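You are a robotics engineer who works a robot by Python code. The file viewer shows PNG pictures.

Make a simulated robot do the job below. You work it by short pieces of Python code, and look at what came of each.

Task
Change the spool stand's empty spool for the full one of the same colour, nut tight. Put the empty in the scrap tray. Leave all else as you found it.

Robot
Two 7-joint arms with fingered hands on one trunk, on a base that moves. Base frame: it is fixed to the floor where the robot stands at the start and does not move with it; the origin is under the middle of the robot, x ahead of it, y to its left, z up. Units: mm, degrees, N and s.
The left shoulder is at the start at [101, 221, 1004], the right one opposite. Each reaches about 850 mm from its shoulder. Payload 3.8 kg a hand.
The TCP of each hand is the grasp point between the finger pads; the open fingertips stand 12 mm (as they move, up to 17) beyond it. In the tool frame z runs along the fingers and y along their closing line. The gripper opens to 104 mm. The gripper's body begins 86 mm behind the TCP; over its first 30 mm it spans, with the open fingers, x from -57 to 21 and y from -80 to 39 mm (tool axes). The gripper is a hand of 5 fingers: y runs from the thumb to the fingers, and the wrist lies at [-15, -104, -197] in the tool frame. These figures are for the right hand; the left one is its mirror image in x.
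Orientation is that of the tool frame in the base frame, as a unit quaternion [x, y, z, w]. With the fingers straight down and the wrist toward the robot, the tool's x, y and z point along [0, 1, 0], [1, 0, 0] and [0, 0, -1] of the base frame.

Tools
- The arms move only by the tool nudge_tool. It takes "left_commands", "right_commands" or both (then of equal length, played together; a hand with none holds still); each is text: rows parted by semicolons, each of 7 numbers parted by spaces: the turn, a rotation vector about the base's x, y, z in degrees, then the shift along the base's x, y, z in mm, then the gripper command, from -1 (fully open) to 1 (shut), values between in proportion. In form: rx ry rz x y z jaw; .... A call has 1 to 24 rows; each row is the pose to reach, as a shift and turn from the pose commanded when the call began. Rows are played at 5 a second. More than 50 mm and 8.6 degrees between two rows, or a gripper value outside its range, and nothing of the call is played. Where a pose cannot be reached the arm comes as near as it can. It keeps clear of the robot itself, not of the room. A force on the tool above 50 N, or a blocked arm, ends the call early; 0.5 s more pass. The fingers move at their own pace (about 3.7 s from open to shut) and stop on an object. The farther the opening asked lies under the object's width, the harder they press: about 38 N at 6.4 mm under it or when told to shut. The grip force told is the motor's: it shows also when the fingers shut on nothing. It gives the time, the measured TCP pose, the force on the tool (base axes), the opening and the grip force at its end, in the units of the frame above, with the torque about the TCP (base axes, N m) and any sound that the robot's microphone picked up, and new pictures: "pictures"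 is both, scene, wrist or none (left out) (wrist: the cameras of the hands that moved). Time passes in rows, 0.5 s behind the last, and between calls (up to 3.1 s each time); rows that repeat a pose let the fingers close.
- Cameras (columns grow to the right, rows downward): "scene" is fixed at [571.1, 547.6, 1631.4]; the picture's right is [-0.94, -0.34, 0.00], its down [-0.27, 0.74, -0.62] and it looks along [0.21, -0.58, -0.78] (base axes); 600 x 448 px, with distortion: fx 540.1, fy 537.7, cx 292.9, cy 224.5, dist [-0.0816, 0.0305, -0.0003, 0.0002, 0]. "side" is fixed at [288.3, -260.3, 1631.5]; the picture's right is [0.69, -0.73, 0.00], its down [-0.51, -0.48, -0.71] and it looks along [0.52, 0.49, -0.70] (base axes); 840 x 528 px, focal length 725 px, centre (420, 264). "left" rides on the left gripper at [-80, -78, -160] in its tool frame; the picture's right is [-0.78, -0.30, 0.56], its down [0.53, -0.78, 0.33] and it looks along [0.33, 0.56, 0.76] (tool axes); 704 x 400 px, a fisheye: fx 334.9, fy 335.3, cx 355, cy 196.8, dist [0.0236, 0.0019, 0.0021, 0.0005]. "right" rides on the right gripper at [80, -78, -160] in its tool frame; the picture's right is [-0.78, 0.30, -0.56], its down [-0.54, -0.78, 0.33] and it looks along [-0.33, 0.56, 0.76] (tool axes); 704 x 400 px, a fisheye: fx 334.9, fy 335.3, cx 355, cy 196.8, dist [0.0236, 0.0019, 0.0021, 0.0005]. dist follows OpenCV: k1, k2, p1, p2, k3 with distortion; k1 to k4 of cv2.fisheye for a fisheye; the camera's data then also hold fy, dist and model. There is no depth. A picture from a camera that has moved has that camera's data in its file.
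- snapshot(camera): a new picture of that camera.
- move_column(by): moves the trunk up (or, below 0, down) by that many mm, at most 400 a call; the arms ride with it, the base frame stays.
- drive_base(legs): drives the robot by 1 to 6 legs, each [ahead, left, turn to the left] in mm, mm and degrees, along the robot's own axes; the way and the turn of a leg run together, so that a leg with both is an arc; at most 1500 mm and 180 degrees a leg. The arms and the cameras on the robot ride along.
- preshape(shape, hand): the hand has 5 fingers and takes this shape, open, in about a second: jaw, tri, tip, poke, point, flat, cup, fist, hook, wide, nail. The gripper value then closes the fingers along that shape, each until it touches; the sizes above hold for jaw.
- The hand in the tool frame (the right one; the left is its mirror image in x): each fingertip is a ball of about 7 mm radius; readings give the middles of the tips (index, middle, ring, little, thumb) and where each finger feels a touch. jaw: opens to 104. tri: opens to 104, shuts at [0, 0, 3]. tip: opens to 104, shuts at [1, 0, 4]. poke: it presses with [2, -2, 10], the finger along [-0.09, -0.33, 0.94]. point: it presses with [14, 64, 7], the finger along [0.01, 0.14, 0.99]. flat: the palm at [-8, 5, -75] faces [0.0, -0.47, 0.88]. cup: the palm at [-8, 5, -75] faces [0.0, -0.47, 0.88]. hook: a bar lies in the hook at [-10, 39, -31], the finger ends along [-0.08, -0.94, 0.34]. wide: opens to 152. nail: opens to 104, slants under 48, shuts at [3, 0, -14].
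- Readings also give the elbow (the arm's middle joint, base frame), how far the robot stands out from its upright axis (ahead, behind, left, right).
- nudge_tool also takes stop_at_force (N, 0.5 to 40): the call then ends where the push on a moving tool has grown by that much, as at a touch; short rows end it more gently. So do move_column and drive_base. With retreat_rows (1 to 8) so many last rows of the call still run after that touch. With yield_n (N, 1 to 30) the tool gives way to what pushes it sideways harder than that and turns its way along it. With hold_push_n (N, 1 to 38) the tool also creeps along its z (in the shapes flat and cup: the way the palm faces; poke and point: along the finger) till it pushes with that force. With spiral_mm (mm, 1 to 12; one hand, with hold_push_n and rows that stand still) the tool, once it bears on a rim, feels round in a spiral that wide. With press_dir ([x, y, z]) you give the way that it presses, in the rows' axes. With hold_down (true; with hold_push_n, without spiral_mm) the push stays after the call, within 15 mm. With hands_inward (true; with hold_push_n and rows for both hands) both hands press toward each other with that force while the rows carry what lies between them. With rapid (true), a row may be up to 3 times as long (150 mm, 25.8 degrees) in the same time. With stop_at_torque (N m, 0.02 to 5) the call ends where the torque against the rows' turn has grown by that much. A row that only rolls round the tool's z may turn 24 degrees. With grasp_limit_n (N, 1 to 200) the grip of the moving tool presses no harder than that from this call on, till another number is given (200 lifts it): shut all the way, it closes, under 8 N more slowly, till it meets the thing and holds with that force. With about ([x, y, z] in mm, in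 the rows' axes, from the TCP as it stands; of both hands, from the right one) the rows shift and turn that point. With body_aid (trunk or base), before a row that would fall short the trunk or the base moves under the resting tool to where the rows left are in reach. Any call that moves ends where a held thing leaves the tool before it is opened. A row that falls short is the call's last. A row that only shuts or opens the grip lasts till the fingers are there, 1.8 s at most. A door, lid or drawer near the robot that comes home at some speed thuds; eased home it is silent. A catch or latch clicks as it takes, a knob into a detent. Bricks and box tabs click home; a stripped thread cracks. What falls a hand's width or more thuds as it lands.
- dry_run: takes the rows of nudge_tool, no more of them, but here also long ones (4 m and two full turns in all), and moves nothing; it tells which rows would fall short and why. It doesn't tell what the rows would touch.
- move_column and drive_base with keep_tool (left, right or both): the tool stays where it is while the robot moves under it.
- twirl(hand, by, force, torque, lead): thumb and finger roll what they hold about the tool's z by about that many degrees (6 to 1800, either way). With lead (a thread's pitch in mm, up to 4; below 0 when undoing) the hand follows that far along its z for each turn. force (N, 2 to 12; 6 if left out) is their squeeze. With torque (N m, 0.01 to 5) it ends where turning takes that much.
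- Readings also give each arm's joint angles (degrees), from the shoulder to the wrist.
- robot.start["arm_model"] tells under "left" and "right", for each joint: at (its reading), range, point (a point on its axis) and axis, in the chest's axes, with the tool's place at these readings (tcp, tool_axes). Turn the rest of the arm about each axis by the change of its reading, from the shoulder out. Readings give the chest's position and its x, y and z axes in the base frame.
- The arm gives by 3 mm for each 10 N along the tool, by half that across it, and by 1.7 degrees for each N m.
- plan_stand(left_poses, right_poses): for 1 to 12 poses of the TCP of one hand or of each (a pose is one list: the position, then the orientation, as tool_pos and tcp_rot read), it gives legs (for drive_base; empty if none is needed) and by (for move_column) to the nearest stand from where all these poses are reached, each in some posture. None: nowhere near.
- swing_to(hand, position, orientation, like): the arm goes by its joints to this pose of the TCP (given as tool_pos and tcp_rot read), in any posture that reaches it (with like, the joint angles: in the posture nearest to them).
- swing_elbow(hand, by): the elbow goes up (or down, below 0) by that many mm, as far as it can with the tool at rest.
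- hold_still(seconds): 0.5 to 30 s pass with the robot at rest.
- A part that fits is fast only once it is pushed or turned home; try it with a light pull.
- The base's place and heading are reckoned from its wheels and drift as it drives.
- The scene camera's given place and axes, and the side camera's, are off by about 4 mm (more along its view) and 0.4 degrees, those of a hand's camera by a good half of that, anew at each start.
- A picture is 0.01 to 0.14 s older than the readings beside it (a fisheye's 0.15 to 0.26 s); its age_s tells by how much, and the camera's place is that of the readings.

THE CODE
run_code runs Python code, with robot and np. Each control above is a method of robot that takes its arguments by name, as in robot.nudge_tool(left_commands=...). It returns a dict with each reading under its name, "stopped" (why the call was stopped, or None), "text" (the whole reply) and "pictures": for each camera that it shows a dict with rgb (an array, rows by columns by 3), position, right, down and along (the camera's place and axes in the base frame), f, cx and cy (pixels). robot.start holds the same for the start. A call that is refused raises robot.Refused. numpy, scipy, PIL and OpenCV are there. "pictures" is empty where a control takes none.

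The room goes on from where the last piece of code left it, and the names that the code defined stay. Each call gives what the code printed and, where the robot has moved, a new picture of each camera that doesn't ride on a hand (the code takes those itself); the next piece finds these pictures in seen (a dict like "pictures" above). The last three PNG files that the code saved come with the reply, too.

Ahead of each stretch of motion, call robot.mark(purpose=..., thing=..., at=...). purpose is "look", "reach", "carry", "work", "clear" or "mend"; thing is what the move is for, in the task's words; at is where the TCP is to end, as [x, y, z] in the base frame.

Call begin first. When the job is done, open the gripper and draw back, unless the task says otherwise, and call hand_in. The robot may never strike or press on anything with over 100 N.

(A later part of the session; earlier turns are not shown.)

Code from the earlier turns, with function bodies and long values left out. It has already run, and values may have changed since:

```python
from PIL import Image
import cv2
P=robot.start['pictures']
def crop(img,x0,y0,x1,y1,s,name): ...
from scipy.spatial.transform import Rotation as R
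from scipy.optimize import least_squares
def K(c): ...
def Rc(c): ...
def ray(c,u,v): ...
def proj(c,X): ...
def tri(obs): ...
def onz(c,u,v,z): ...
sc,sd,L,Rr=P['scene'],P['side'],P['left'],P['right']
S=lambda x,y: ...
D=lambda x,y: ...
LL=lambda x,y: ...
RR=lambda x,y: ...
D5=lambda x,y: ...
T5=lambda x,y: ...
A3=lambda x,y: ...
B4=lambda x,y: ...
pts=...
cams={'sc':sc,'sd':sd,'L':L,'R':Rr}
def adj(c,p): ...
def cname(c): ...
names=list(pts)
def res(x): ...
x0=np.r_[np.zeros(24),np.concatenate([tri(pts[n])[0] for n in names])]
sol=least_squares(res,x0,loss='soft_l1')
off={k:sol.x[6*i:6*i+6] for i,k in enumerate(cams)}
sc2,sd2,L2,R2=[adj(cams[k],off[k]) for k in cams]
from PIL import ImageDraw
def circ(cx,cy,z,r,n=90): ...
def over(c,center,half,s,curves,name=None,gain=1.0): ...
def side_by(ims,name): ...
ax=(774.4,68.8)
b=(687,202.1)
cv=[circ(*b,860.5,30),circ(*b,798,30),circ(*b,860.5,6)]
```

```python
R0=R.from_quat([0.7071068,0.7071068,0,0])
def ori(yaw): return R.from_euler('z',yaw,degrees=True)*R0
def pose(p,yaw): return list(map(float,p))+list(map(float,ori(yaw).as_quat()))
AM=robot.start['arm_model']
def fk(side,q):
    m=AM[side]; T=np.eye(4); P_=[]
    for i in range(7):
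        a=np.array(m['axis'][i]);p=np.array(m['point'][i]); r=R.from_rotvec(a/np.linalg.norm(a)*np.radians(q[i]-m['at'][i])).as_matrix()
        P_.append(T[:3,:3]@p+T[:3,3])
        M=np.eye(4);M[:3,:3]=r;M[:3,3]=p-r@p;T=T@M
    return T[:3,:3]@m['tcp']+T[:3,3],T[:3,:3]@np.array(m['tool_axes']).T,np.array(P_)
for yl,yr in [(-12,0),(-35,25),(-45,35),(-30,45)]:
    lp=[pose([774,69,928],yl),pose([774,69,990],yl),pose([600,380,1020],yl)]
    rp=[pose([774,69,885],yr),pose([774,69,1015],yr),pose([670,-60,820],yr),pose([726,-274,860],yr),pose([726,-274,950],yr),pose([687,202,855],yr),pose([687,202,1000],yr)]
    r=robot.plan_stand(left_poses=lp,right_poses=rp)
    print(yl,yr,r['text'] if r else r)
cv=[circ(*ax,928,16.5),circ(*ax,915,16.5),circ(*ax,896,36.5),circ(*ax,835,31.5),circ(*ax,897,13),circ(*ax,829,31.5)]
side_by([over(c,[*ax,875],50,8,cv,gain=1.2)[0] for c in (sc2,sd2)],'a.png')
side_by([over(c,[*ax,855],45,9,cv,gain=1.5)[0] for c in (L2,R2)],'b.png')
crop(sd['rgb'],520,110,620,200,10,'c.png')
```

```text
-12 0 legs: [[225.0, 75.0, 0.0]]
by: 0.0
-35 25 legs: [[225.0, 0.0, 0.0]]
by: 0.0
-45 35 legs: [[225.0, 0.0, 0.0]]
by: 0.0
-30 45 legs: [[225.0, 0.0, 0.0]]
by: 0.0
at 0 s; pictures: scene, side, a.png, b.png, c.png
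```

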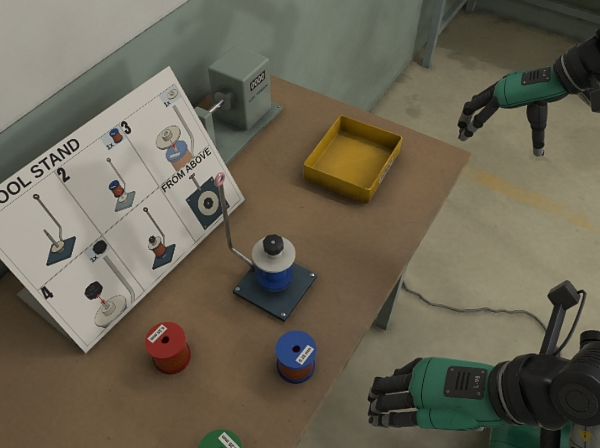

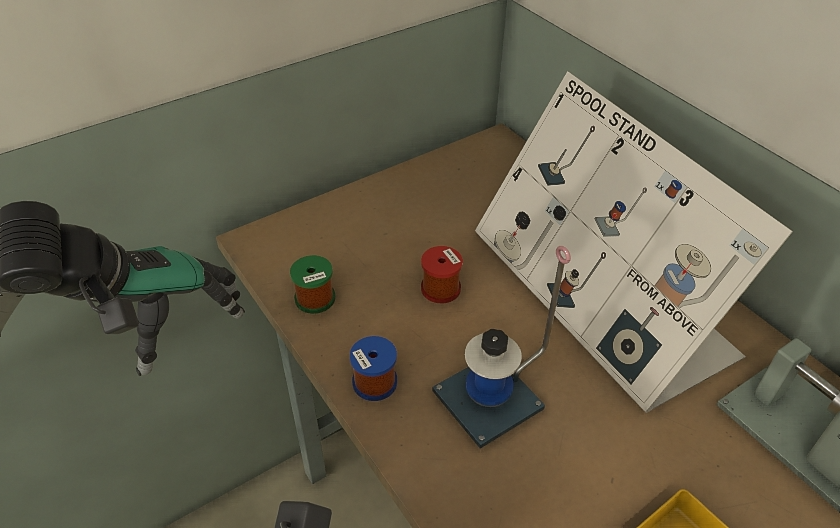

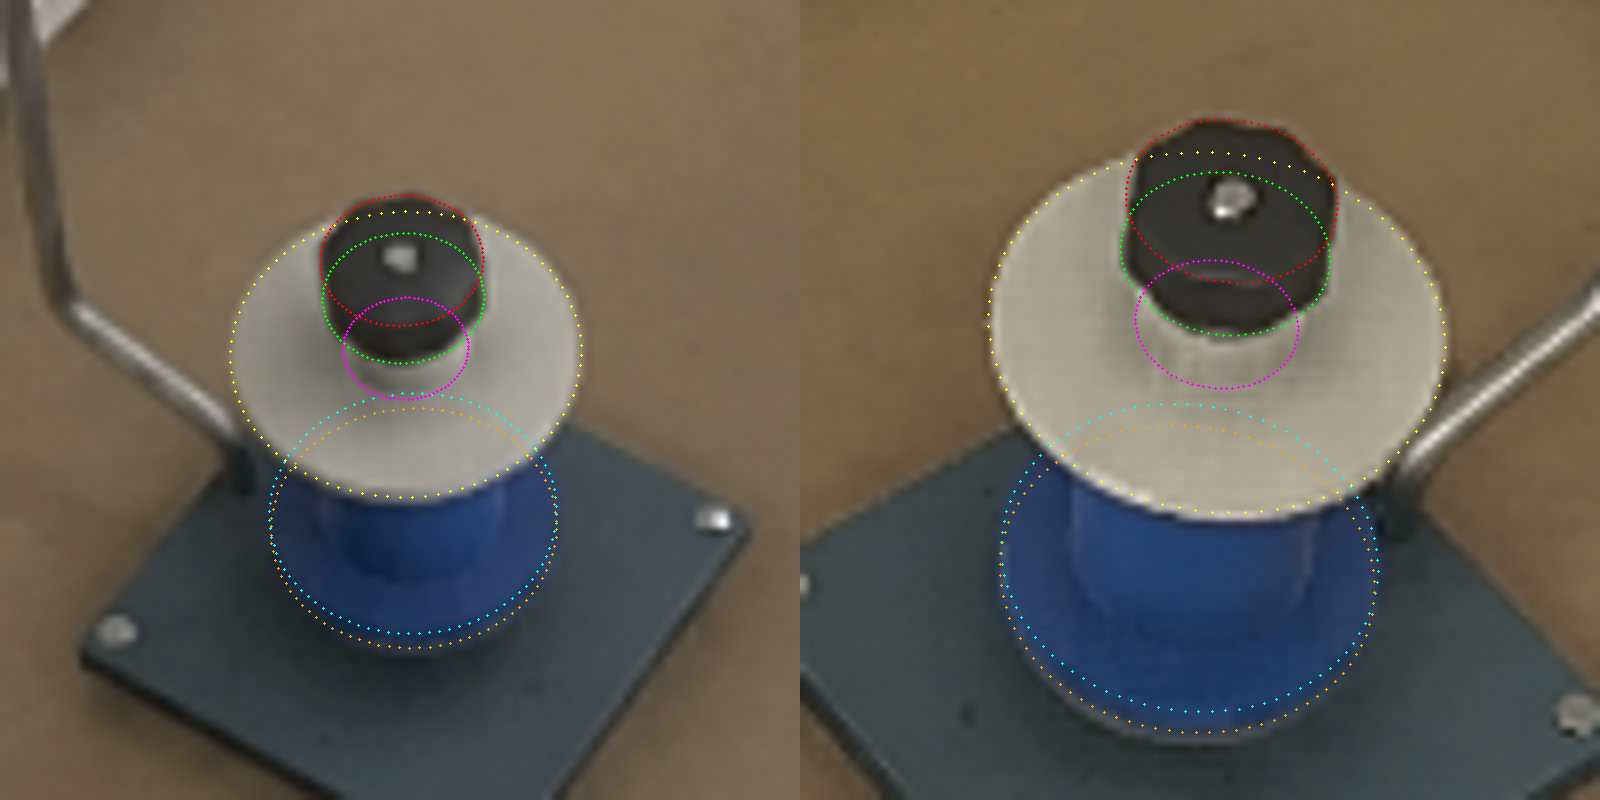

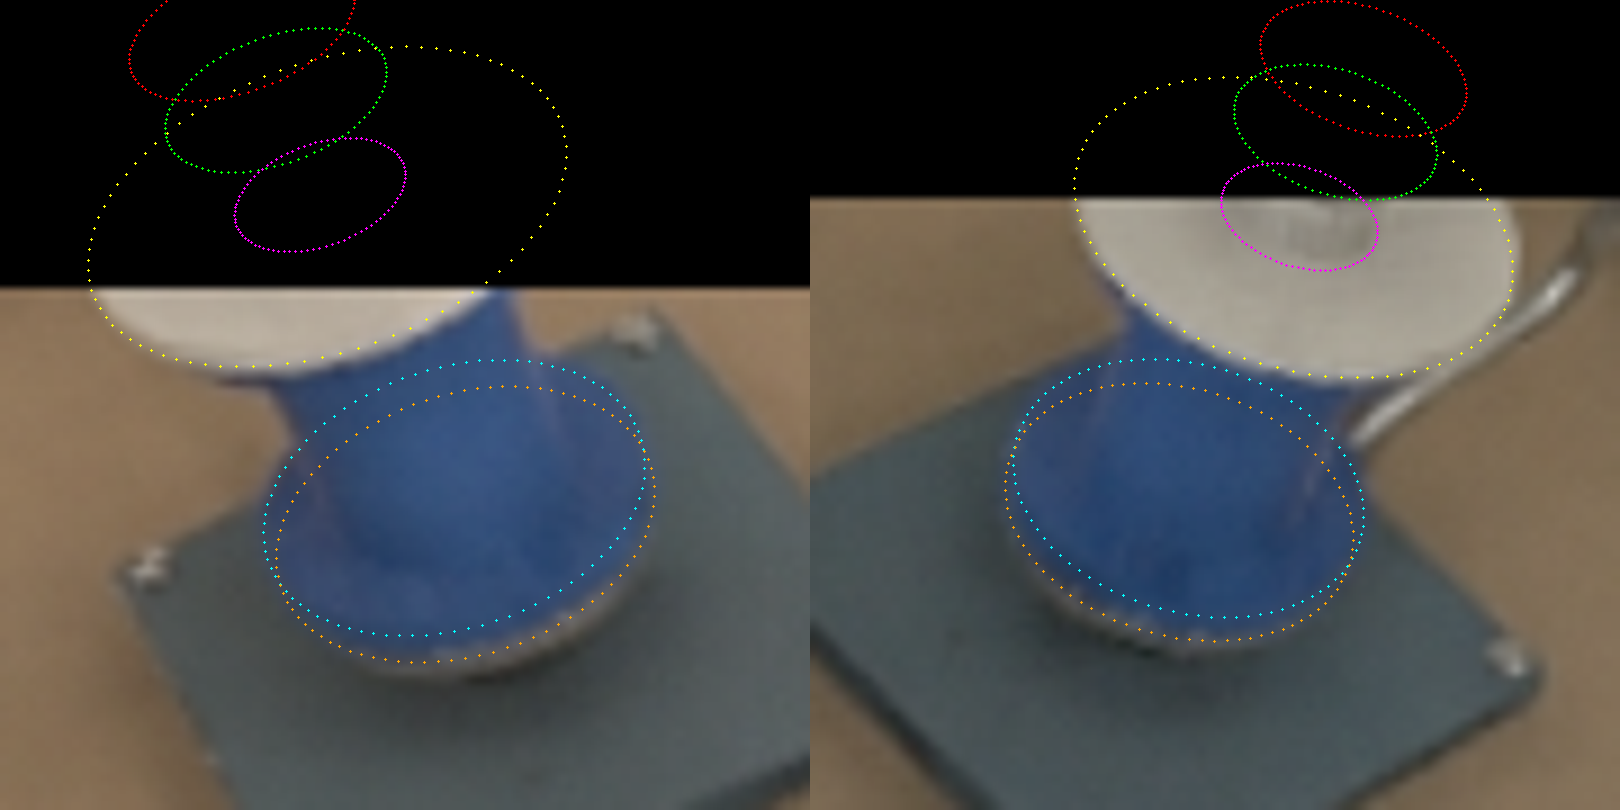

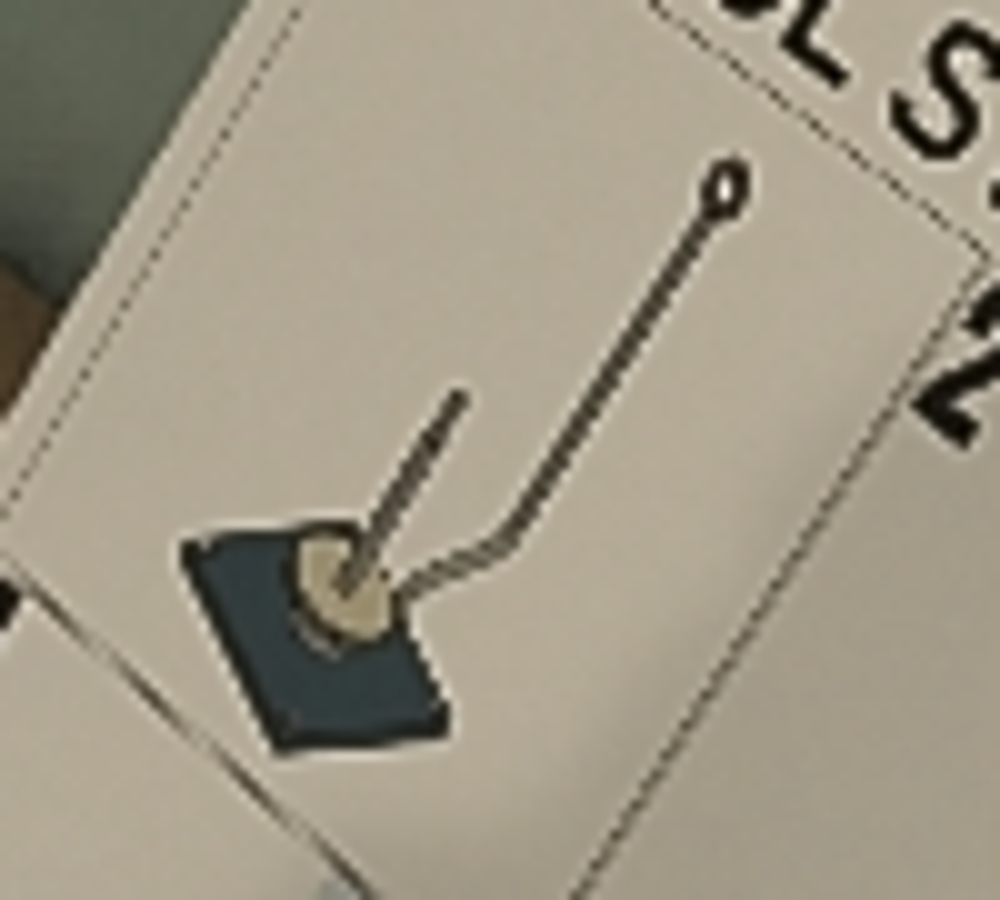

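```python
print('base front',[onz(R2,*RR(x,y)[1:],z) for z in (150,300) for x,y in [(20,645),(90,655),(310,785)]],[onz(L2,*LL(x,y)[1:],200) for x,y in [(1195,758),(1400,630)]])
CA=np.array(robot.start['chest axes']).T; CP=np.array(robot.start['chest position'])
def ik(side,p,Rm,cp,ca,q0):
    rg=np.array(AM[side]['range']); mid=rg.mean(1); hw=(rg[:,1]-rg[:,0])/2
    pt=ca.T@(np.array(p)-cp); Rt=ca.T@Rm
    def f(q):
        a,b,_=fk(side,q)
        return np.r_[a-pt,3*np.degrees(R.from_matrix(b@Rt.T).as_rotvec()),2*((q-mid)/hw)**5]
    s=least_squares(f,np.clip(q0,rg[:,0]+.1,rg[:,1]-.1),bounds=(rg[:,0],rg[:,1]),max_nfev=60)
    return s.x,np.linalg.norm(s.fun[:6]),(ca@fk(side,s.x)[2][3]+cp)
for bx,by,h in [(225,0,0),(225,0,150),(260,20,150),(260,20,250)]:
    print('---',bx,by,h)
    cp=CP+[bx,by,h]
    for side,p,yaw in [('left',[774,69,928],-35),('right',[774,69,885],25),('right',[774,69,1015],25),('right',[687,202,855],25),('right',[687,202,855],45),('right',[726,-274,860],-10),('right',[670,-60,820],25)]:
        q,e,el=ik(side,p,ori(yaw).as_matrix(),cp,CA,np.array(AM[side]['at']))
        print(side,p,yaw,q.round(0),round(e,1),el.round(0))
```

```text
base front [array([158.3, 280.7, 150. ]), array([207.3, 181.2, 150. ]), array([ 203.8, -180.8,  150. ]), array([191.6, 229.5, 300. ]), array([233.7, 144.2, 300. ]), array([ 230.7, -166.5,  300. ])] [array([222.5, 180.9, 200. ]), array([ 217.2, -134. ,  200. ])]
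--- 225 0 0
left [774, 69, 928] -35 [115.  48. -77. 112.  82. -73.  31.] 0.0 [ 542.  417. 1034.]
right [774, 69, 885] 25 [119.  22. -88. 102.  69. -73.  59.] 0.0 [ 602. -306. 1054.]
right [774, 69, 1015] 25 [132.  19. -82.  91.  84. -81.  50.] 0.0 [ 587. -289. 1120.]
right [687, 202, 855] 25 [121.  -1. -92.  96.  66. -76.  78.] 0.0 [ 610. -184. 1066.]
right [687, 202, 855] 45 [115.   4. -88.  97.  67. -69.  54.] 0.0 [ 617. -211. 1037.]
right [726, -274, 860] -10 [109.  82. -79. 133.  65. -80.  62.] 0.0 [ 396. -506. 1009.]
right [670, -60, 820] 25 [109.  54. -87. 139.  59. -74.  64.] 0.0 [ 520. -441. 1006.]
--- 225 0 150
left [774, 69, 928] -35 [ 92.  49. -76. 116.  61. -63.  33.] 0.0 [ 530.  424. 1100.]
right [774, 69, 885] 25 [ 94.  23. -87. 103.  45. -70.  60.] 0.0 [ 598. -306. 1085.]
right [774, 69, 1015] 25 [116.  23. -88. 103.  66. -73.  60.] 0.0 [ 604. -307. 1191.]
right [687, 202, 855] 25 [ 92.  -1. -93.  94.  37. -78.  75.] 0.0 [ 604. -185. 1069.]
right [687, 202, 855] 45 [ 87.   4. -88.  95.  41. -67.  50.] 0.0 [ 599. -211. 1048.]
right [726, -274, 860] -10 [ 69.  79. -68. 131.  39. -66.  71.] 0.0 [ 394. -504. 1112.]
right [670, -60, 820] 25 [ 69.  52. -79. 132.  28. -69.  58.] 0.0 [ 486. -433. 1028.]
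--- 260 20 150
left [774, 69, 928] -35 [ 93.  49. -79. 122.  58. -65.  41.] 0.0 [ 567.  443. 1103.]
right [774, 69, 885] 25 [ 95.  28. -89. 112.  44. -72.  65.] 0.0 [ 625. -312. 1090.]
right [774, 69, 1015] 25 [118.  28. -89. 113.  67. -74.  64.] 0.0 [ 629. -313. 1198.]
right [687, 202, 855] 25 [ 95.   2. -97. 103.  38. -80.  82.] 0.0 [ 644. -181. 1080.]
right [687, 202, 855] 45 [ 87.   8. -89. 105.  39. -71.  56.] 0.0 [ 633. -211. 1045.]
right [726, -274, 860] -10 [ 53.  89. -54. 137.  38. -61.  73.] 0.0 [ 392. -493. 1139.]
right [670, -60, 820] 25 [ 63.  58. -77. 139.  24. -69.  59.] 0.0 [ 491. -434. 1031.]
--- 260 20 250
left [774, 69, 928] -35 [ 72.  46. -73. 117.  42. -61.  37.] 0.0 [ 543.  432. 1127.]
right [774, 69, 885] 25 [ 72.  26. -81. 105.  26. -69.  57.] 0.0 [ 584. -302. 1092.]
right [774, 69, 1015] 25 [101.  28. -90. 113.  49. -72.  66.] 0.0 [ 630. -313. 1218.]
right [687, 202, 855] 25 [ 67.   2. -89.  94.  14. -77.  69.] 0.0 [ 580. -184. 1060.]
right [687, 202, 855] 45 [ 65.   7. -84.  96.  22. -66.  45.] 0.0 [ 575. -208. 1053.]
right [726, -274, 860] -10 [ 44.  79. -61. 126.  20. -55.  79.] 0.0 [ 407. -484. 1189.]
right [670, -60, 820] 25 [ 43.  52. -71. 126.  10. -59.  55.] 0.0 [ 452. -415. 1075.]
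at 0 s; pictures: none, as the robot has not moved
```

```python
robot.mark(purpose='reach',thing='spool stand nut',at=[724,283,1002])
r=robot.drive_base(legs=[[232,0,0]])
print(r['text'])
last=r
pl=robot.snapshot(camera='left')['pictures']['left']; pr=robot.snapshot(camera='right')['pictures']['right']
Image.fromarray(pl['rgb']).resize((1408,800),Image.BICUBIC).save('a.png')
Image.fromarray(pr['rgb']).resize((1408,800),Image.BICUBIC).save('b.png')
print(r['pictures']['scene']['position'])
```

```text
clock: 2.7
left_tool_pos: [726.4, 280.7, 1002.8]
left_tcp_rot: [0.709, 0.705, 0.0, 0.0]
left_contact_force: [0.5, 0.2, -0.6]
left_wrist_torque: [0.03, -0.02, -0.01]
left_gripper_width: 103.5
left_gripper_force: 0.0
left_shape: jaw
left_fingertips: [[-5.8, 58.0, 3.3], [10.6, 59.2, 3.9], [27.5, 59.6, 0.4], [42.6, 57.3, -18.9], [0.4, -58.7, 1.8]]
left_joint angles: [78.1, 56.1, -14.2, 121.7, 67.7, -115.2, 37.6]
left_elbow: [499.9, 457.7, 941.9]
right_tool_pos: [703.5, -163.0, 1049.4]
right_tcp_rot: [0.71, 0.705, 0.001, -0.001]
right_contact_force: [0.2, 0.4, 0.5]
right_wrist_torque: [-0.03, -0.01, 0.01]
right_gripper_width: 103.8
right_gripper_force: 0.0
right_shape: jaw
right_fingertips: [[5.5, 57.8, 3.2], [-10.7, 58.8, 3.8], [-27.7, 58.9, -0.6], [-42.8, 57.0, -19.5], [-0.4, -59.6, 2.0]]
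right_joint angles: [112.3, 47.9, -46.6, 120.1, 78.5, -115.2, 61.2]
right_elbow: [544.3, -423.8, 1038.1]
trunk travel left (down, up): [-102.0, 354.0]
robot x, y, heading: [237.0, 2.3, -0.3]
stands out: [567.0, 360.0, 540.0, 500.0]
chest position: [296.3, 0.6, 1015.3]
chest axes: [[0.9474, -0.0052, -0.3201], [0.0055, 1.0, -0.0001], [0.3201, -0.0017, 0.9474]]
[ 571.1  547.6 1631.4]
at 3 s; pictures: scene, side, a.png, b.png
```

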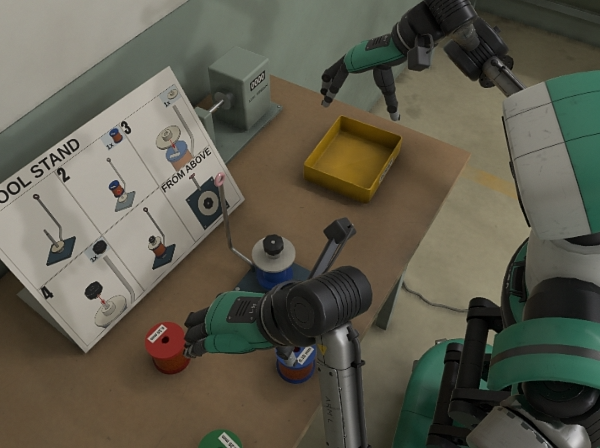

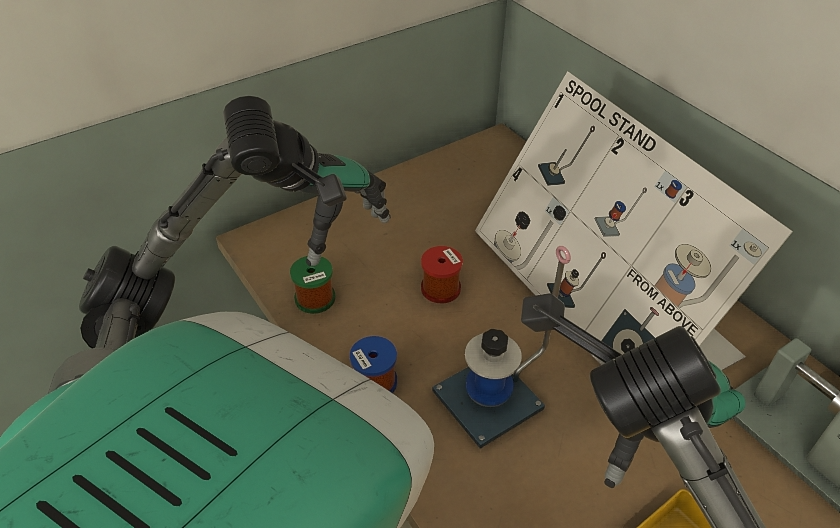

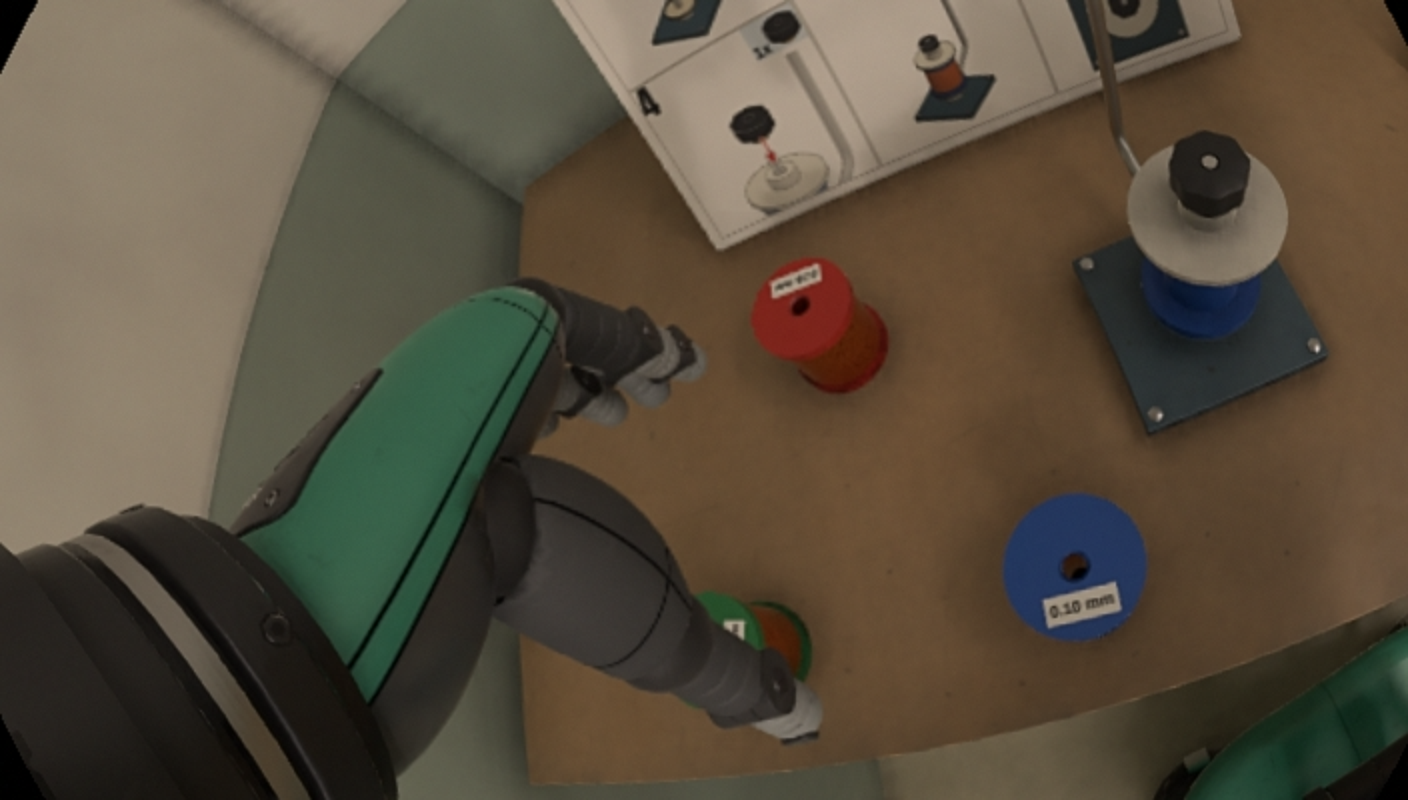

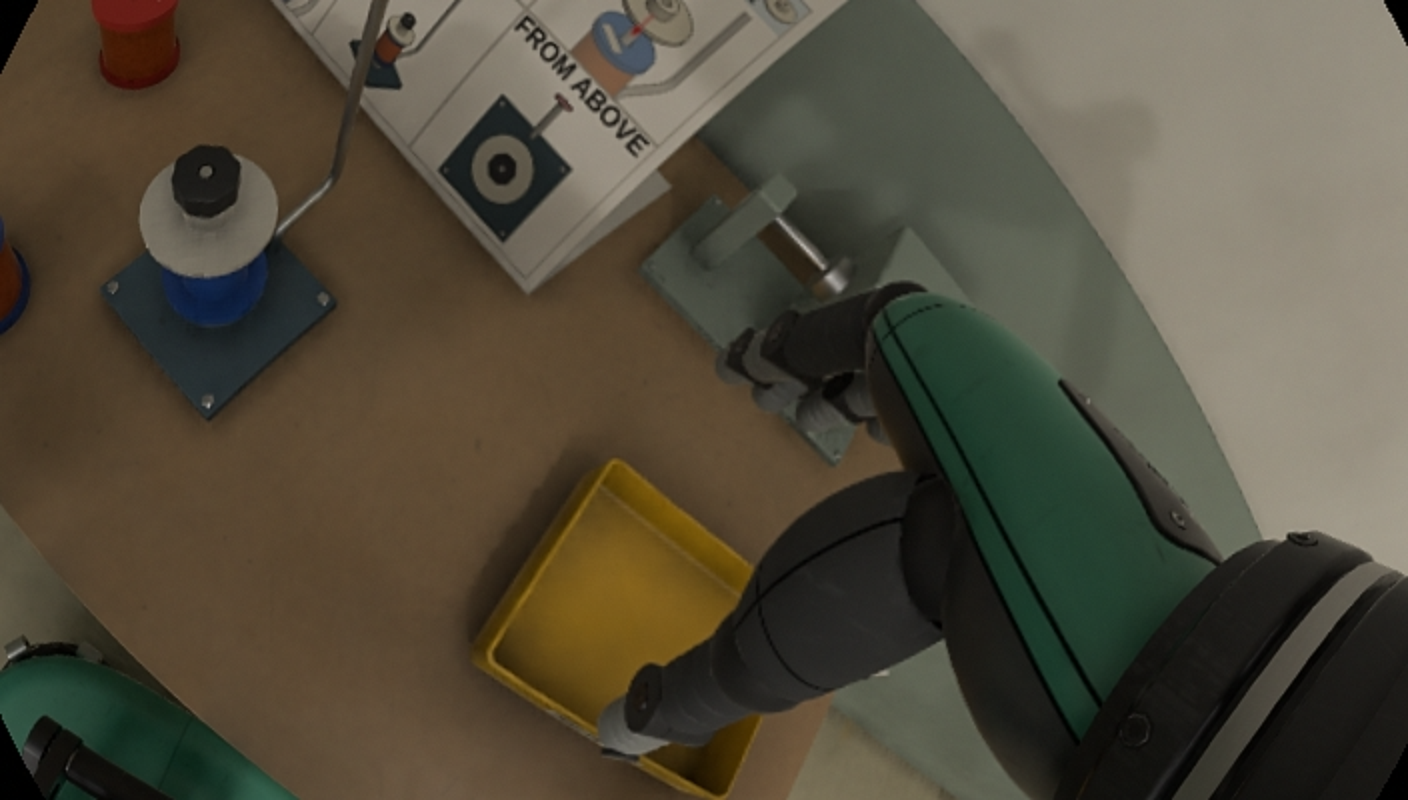

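```python
h2=lambda c,x,y:(c,(x+.5)/2-.5,(y+.5)/2-.5)
pl1,pr1=pl,pr
for nm,(a,b_) in {'top':((1209.5,161.5),(206,172)),'s1':((1156,414),(113,288)),'s2':((1314,345),(208,401)),'sheetBR':((1241,38),(529,294))}.items():
    print(nm,tri([h2(pl,*a),h2(pr,*b_)]),tri([h2(adj(pl,off['L']),*a),h2(adj(pr,off['R']),*b_)]))
print('blue',onz(*h2(pl,1075,566),861),'red',onz(*h2(pl,800,306),861))
cv=[circ(*ax,928,16.5),circ(*ax,915,16.5),circ(*ax,896,36.5),circ(*ax,835,31.5),circ(*ax,897,13)]
side_by([over(c,[*ax,890],50,8,[],gain=1.6)[0] for c in (pl,pr)],'a.png')
side_by([over(c,[*ax,890],50,8,cv,gain=1.3)[0] for c in (pl,pr)],'b.png')
print([over(c,[*ax,890],50,8,[])[1] for c in (pl,pr)])
```

```text
top (array([772. ,  69.1, 932.3]), [0.5, 0.5]) (array([772.2,  68.2, 932.4]), [0.1, 0.1])
s1 (array([735. , 126. , 812.3]), [0.7, 0.7]) (array([735.3, 125.3, 812.2]), [0.0, 0.0])
s2 (array([714.7,  31.8, 810.6]), [1.0, 1.0]) (array([714.9,  31.2, 811.4]), [0.3, 0.3])
sheetBR (array([ 905.7, -101.4,  800.5]), [0.6, 0.6]) (array([ 904.7, -101.4,  802.4]), [0.7, 0.7])
blue [686.1 201.4 861. ] red [884.8 257.6 861. ]
[(551, 58, 8), (56, 58, 8)]
at 3 s; pictures: a.png, b.png
```

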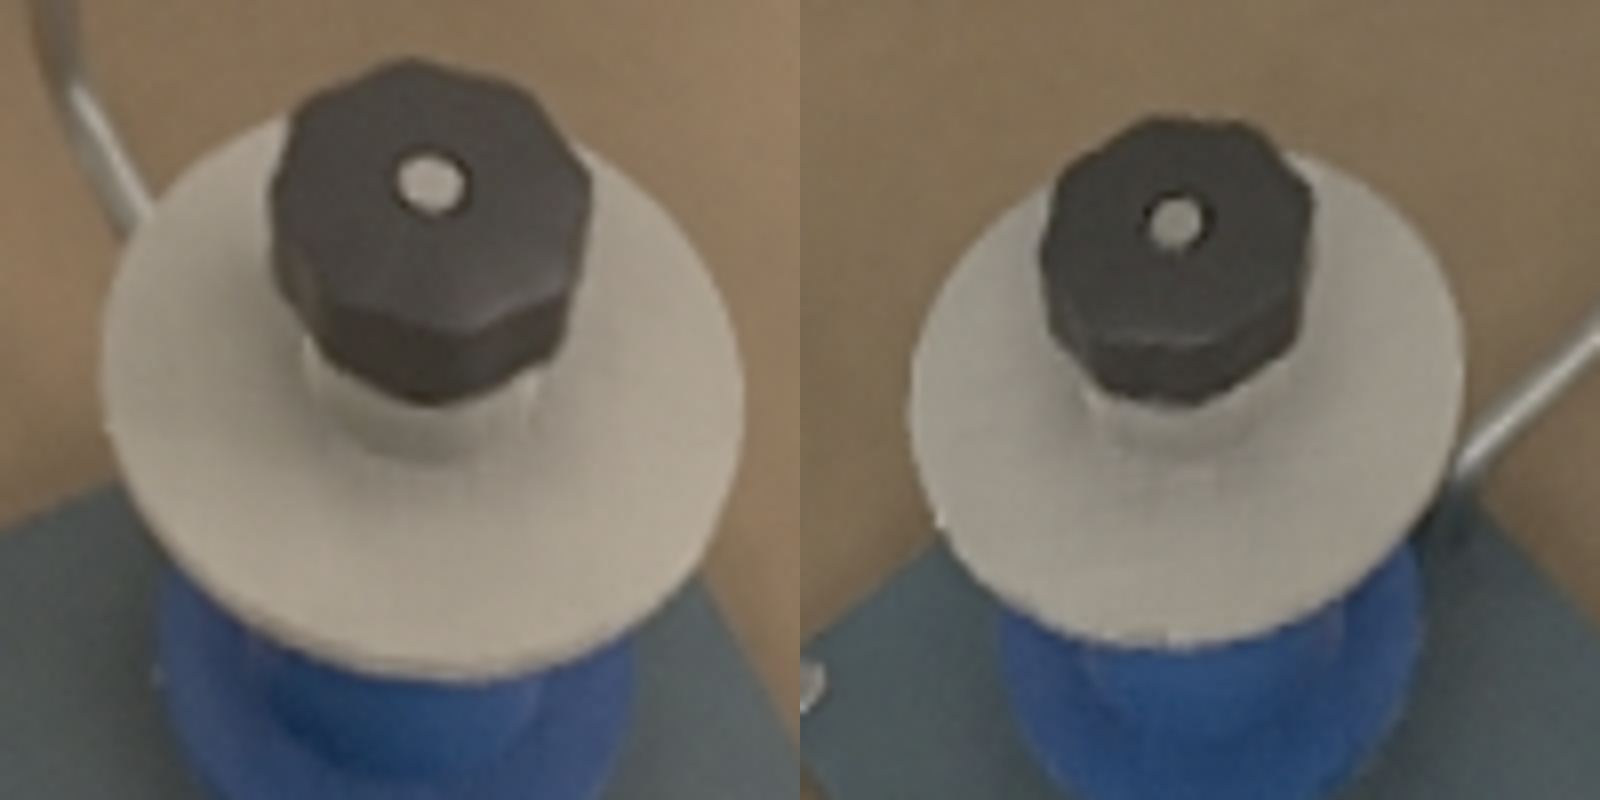

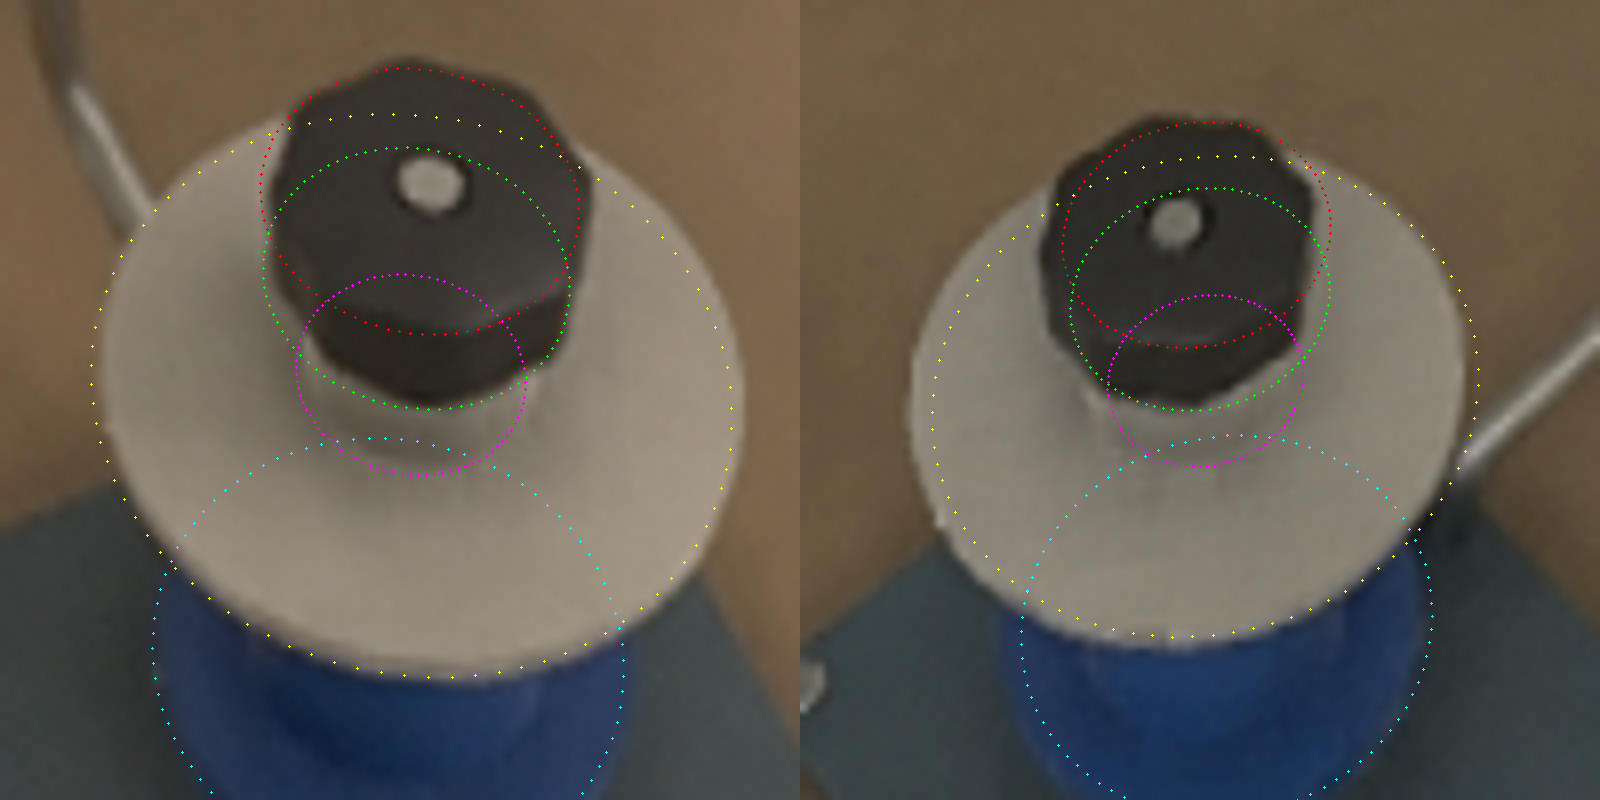

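```python
from scipy.interpolate import PchipInterpolator
from scipy.ndimage import gaussian_filter1d
cmd={s:[np.array(last[s+'_tool_pos'],float),R.from_quat(last[s+'_tcp_rot']),-1.0] for s in ('left','right')}
def jw(w): return float(np.clip(1-2*w/104,-1,1))
def sync(s,r,rot=False):
    cmd[s][0]=np.array(r[s+'_tool_pos'],float)
    if rot: cmd[s][1]=R.from_quat(r[s+'_tcp_rot'])
def path(s,wps,rot=None,jaw=None,n=None,step=32,round_=12,rspan=(0,1),jspan=(0,0)):
    """rows through the waypoints, corners rounded, eased at both ends"""
    p0,r0,j0=cmd[s]; W=np.array([p0]+[np.array(w,float) for w in wps])
    d=np.r_[0,np.cumsum(np.linalg.norm(np.diff(W,axis=0),axis=1))]; Ltot=max(d[-1],1e-6)
    m=max(int(Ltot),2); u=np.linspace(0,d[-1],m+1)
    C=np.c_[[np.interp(u,d,W[:,k]) for k in range(3)]].T
    if len(W)>2 and round_:
        pad=min(m,int(4*round_)); E=np.r_[2*C[0]-C[pad:0:-1],C,2*C[-1]-C[-2:-pad-2:-1]]
        C=gaussian_filter1d(E,round_,axis=0)[pad:pad+m+1]; C[-1]=W[-1]
    rv=np.zeros(3) if rot is None else np.degrees((rot*r0.inv()).as_rotvec())
    if n is None: n=int(max(2,np.ceil(1.3*Ltot/step),np.ceil(1.35*np.linalg.norm(rv)/(rspan[1]-rspan[0])/7.5)))
    t=np.arange(1,n+1)/n; e=0.4*t+0.6*(3*t**2-2*t**3)
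    j1=j0 if jaw is None else jaw; rows=[]
    for f in e:
        p=np.array([np.interp(f,np.linspace(0,1,m+1),C[:,k]) for k in range(3)])
        fr=np.clip((f-rspan[0])/(rspan[1]-rspan[0]),0,1)
        fj=float(f>=jspan[0]) if jspan[1]<=jspan[0] else np.clip((f-jspan[0])/(jspan[1]-jspan[0]),0,1)
        rows.append(np.r_[rv*fr,p-p0,j0+(j1-j0)*fj])
    return np.array(rows)
def txt(rows): return '; '.join(' '.join('%.3f'%v for v in r) for r in rows)
def show(r,s):
    for l in r['text'].split('\n'):
        o='right' if s=='left' else 'left' if s=='right' else 'zzz'
        if not l.startswith((o+'_','stands','chest axes','trunk')): print(l)
def go(left=None,right=None,quiet=False,**kw):
    global last
    a={}
    if left is not None: a['left_commands']=txt(left)
    if right is not None: a['right_commands']=txt(right)
    r=robot.nudge_tool(**a,**kw); last=r
    for s,rows in (('left',left),('right',right)):
        if rows is None: continue
        e=np.array(rows[-1],float)
        cmd[s]=[cmd[s][0]+e[3:6],R.from_rotvec(np.radians(e[:3]))*cmd[s][1],e[6]]
        if r['stopped'] or 'hold_push_n' in kw or 'yield_n' in kw: sync(s,r)
    if not quiet: show(r,'both' if left is not None and right is not None else 'left' if left is not None else 'right'); print('stopped:',r['stopped'])
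    return r
def snap(c): return robot.snapshot(camera=c)['pictures'][c]
ax=np.array([772.2,68.7])
rows=path('left',[[762,130,1000],[*ax,965]],rot=ori(-25),jaw=jw(52),step=28)
print(rows.round(1))
d=robot.dry_run(left_commands=txt(np.r_[rows,[rows[-1]+[0,0,0,0,0,-40,0]]])); print(d['text'])
```

```text
[[ 0.000e+00  0.000e+00 -1.200e+00  2.600e+00 -1.110e+01 -2.000e-01
   0.000e+00]
 [ 0.000e+00  0.000e+00 -3.100e+00  6.500e+00 -2.750e+01 -5.000e-01
   0.000e+00]
 [ 0.000e+00  0.000e+00 -5.400e+00  1.140e+01 -4.810e+01 -9.000e-01
   0.000e+00]
 [ 0.000e+00  0.000e+00 -8.000e+00  1.690e+01 -7.170e+01 -1.300e+00
   0.000e+00]
 [ 0.000e+00  0.000e+00 -1.090e+01  2.290e+01 -9.710e+01 -1.800e+00
   0.000e+00]
 [ 0.000e+00  0.000e+00 -1.380e+01  2.910e+01 -1.230e+02 -2.300e+00
   0.000e+00]
 [ 0.000e+00  0.000e+00 -1.660e+01  3.470e+01 -1.480e+02 -4.500e+00
   0.000e+00]
 [ 0.000e+00  0.000e+00 -1.930e+01  3.870e+01 -1.695e+02 -1.360e+01
   0.000e+00]
 [ 0.000e+00  0.000e+00 -2.160e+01  4.180e+01 -1.877e+02 -2.390e+01
   0.000e+00]
 [ 0.000e+00  0.000e+00 -2.340e+01  4.420e+01 -2.022e+02 -3.220e+01
   0.000e+00]
 [ 0.000e+00  0.000e+00 -2.470e+01  4.580e+01 -2.120e+02 -3.780e+01
   0.000e+00]]
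every row is in reach
left fingertips at the last pose, as now bent (base frame): [[823.0, 37.0, 922.0], [831.0, 52.0, 921.0], [840.0, 67.0, 925.0], [843.0, 82.0, 944.0], [720.0, 92.0, 923.0]]
at 3 s; pictures: scene, side
```

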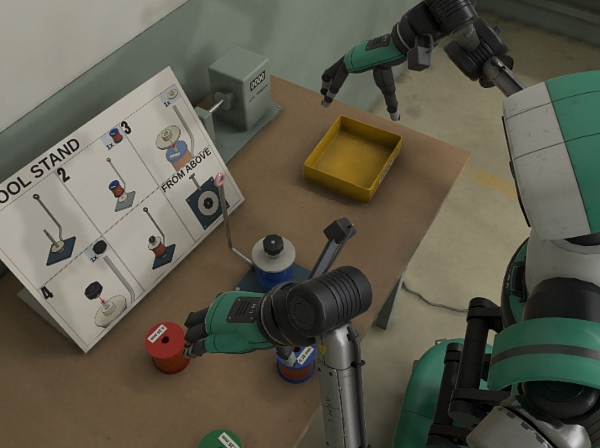

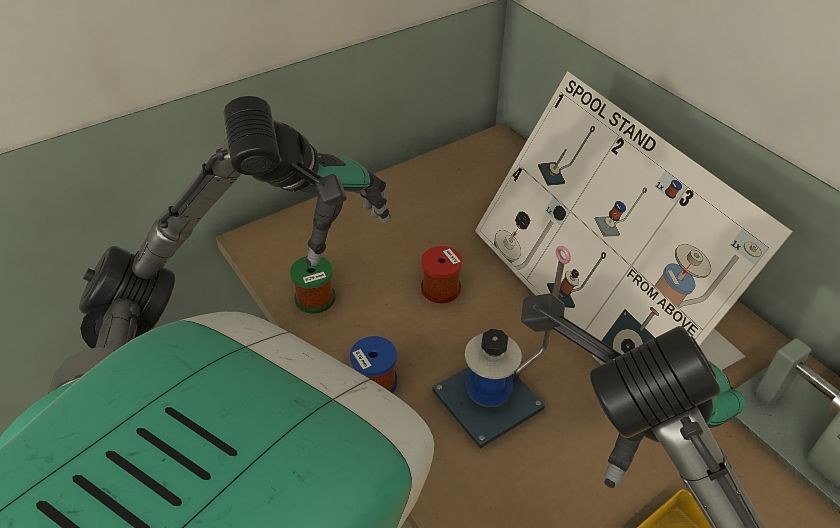

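```python
np.set_printoptions(suppress=True,linewidth=160)
robot.mark(purpose='reach',thing='nut',at=[772,69,930])
r=robot.preshape(shape='tip',hand='left')
r=go(left=rows)
pl,pr=snap('left'),snap('right')
def full(c,name,g=1.3): Image.fromarray(np.clip(255*(c['rgb']/255.)**(1/g),0,255).astype(np.uint8)).resize((1408,800),Image.BICUBIC).save(name)
full(pl,'a.png');full(pr,'b.png')
```

```text
clock: 6.5
left_tool_pos: [773.6, 66.7, 965.6]
left_tcp_rot: [0.844, 0.536, -0.002, 0.0]
left_contact_force: [-0.4, -0.5, -0.2]
left_wrist_torque: [0.0, 0.05, 0.02]
left_gripper_width: 50.7
left_gripper_force: 0.0
left_shape: tip
left_fingertips: [[0.2, 32.3, 4.2], [8.5, -4.2, -47.0], [25.3, -6.5, -55.1], [35.7, -8.7, -61.6], [0.2, -33.8, 2.8]]
left_joint angles: [97.5, 36.3, -49.2, 112.2, 67.3, -97.8, 38.8]
left_elbow: [587.6, 372.6, 972.2]
left joints allow a turn about the tool's z of: [130.0, -150.0]
robot x, y, heading: [236.9, 2.3, -0.3]
chest position: [297.4, -1.0, 1016.4]
stopped: None
at 6 s; pictures: scene, side, a.png, b.png
```

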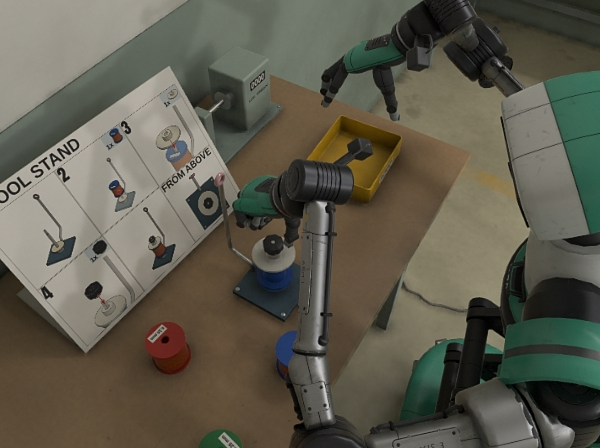

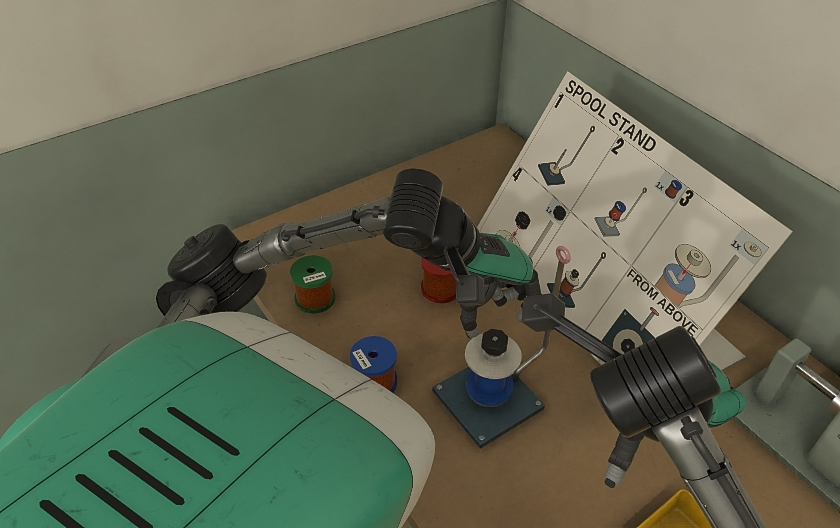

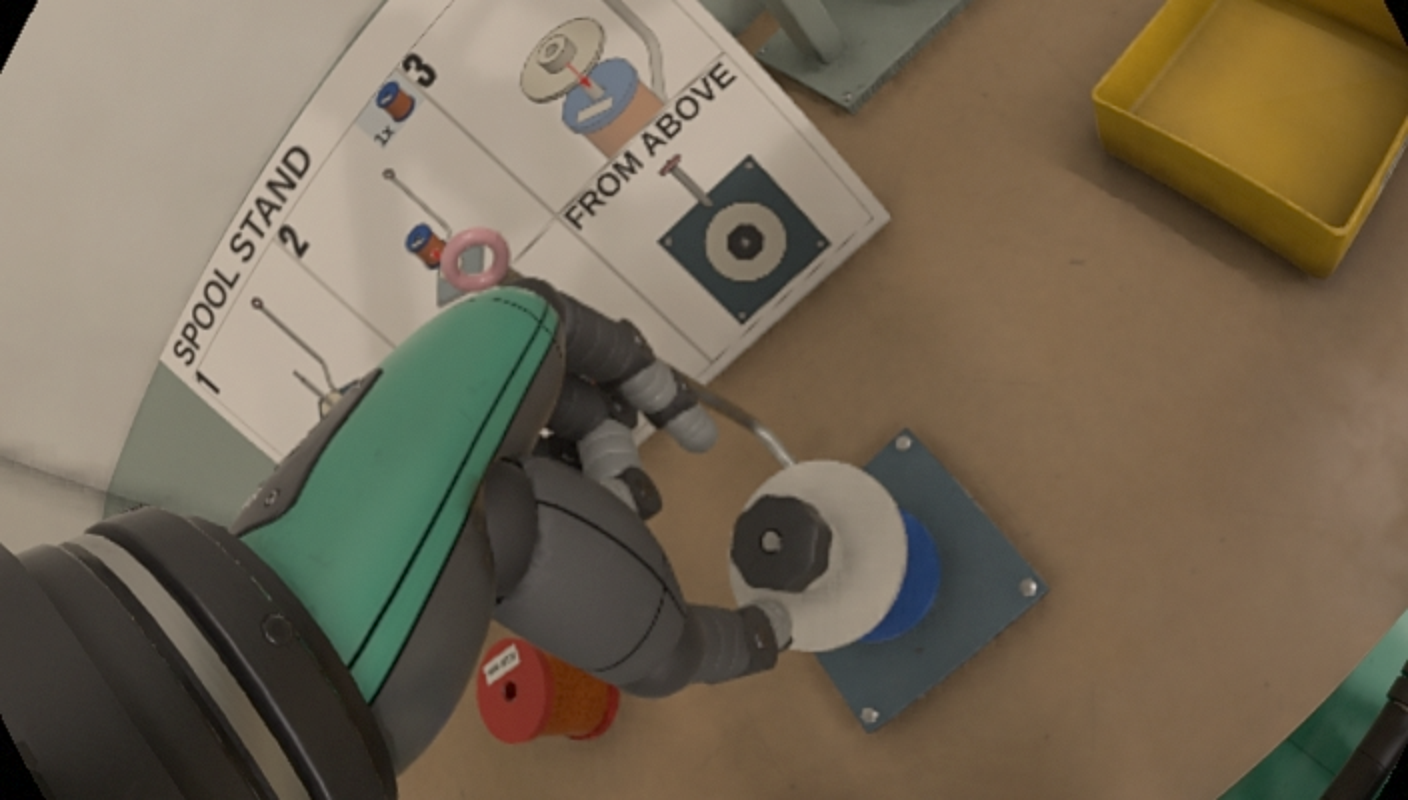

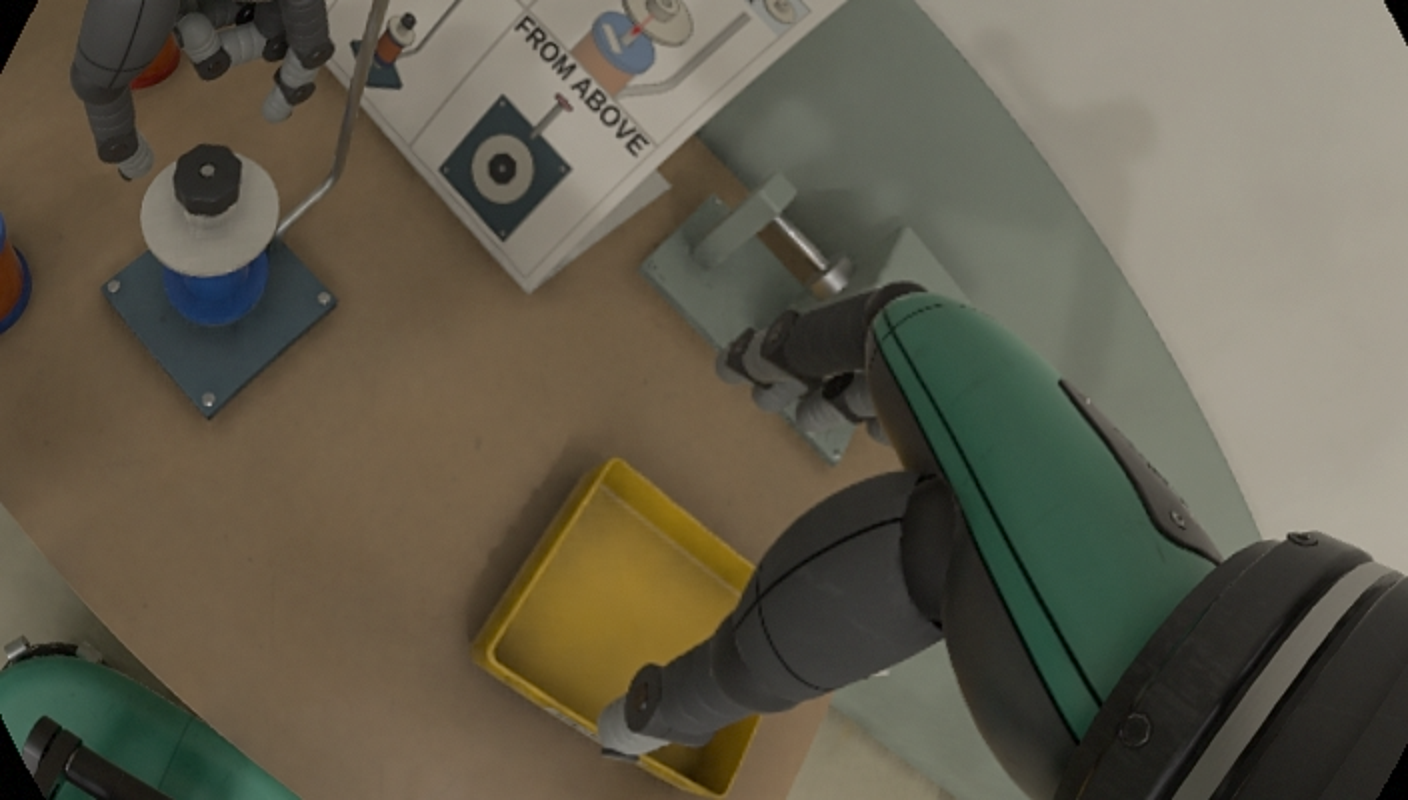

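```python
s_=robot.snapshot(camera='left'); print(s_['text']); pl=s_['pictures']['left']; pl2=pl
def tips(r,s):
    Rm=R.from_quat(r[s+'_tcp_rot']); return np.array(r[s+'_tool_pos'])+Rm.apply(np.array(r[s+'_fingertips']))
def ball(c,p,rad=7,n=30):
    d=p-c['position'];d/=np.linalg.norm(d);a=np.cross(d,[0,0,1.]);a/=np.linalg.norm(a);b=np.cross(d,a);t=np.linspace(0,2*np.pi,n)
    return p+rad*(np.outer(np.cos(t),a)+np.outer(np.sin(t),b))
def blob(c,u,v,rad=6):
    g=c['rgb'].astype(float).mean(2);u0,v0=int(round(u)),int(round(v));w=g[v0-rad:v0+rad+1,u0-rad:u0+rad+1]
    th=(w.max()+np.median(w))/2-5;m=np.clip((w-th)/10+.5,0,1);yy,xx=np.mgrid[-rad:rad+1,-rad:rad+1]
    return c,u0+(m*xx).sum()/m.sum(),v0+(m*yy).sum()/m.sum()
o1=blob(*h2(pl1,1209.5,161.5));o2=blob(*h2(pr1,206,172));o3=blob(*h2(pl,771,541),7);o4=blob(*h2(pr,207,171))
print(o3[1:],tri([o1,o3]),tri([o3,o4]),tri([o1,o2,o3,o4]))
print('s2',tri([h2(pl1,1314,345),h2(pl,1028,587)]),tri([h2(pr,208,400),h2(pl,1028,587)]))
print('s1',tri([h2(pl1,1156,414),h2(pl,870,715)]),tri([h2(pr,114,286),h2(pl,870,715)]))
T=tips(r,'left')
print(pl['position'], R.from_quat(r['left_tcp_rot']).inv().apply(pl['position']-r['left_tool_pos']))
side_by([over(c,[*ax,945],h,s,[ball(c,T[0]),ball(c,T[4]),circ(*ax,930.5,16.5),circ(*ax,917.5,16.5),circ(*ax,898,36.5)],gain=1.5)[0] for c,h,s in ((pl,90,5),(pr,64,7))],'a.png')
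crop(pl['rgb'],240,0,350,90,9,'b.png')
```

```text
taken
(np.float64(385.1402953586498), np.float64(270.2626582278481)) (array([775.1,  67.3, 929.7]), [0.9, 0.9]) (array([766.4,  64. , 944.3]), [1.6, 1.6]) (array([772. ,  68.7, 933.1]), [0.8, 1.0, 3.0, 1.8])
s2 (array([717.1,  30.3, 807.7]), [0.8, 0.8]) (array([713.8,  30.9, 817.2]), [2.8, 2.8])
s1 (array([737.7, 125.1, 808. ]), [0.9, 0.9]) (array([732.7, 120.3, 824.9]), [2.3, 2.3])
[ 669.4   24.3 1126.6] [ -83.22474421  -76.62803661 -160.55586554]
at 6 s; pictures: a.png, b.png
```

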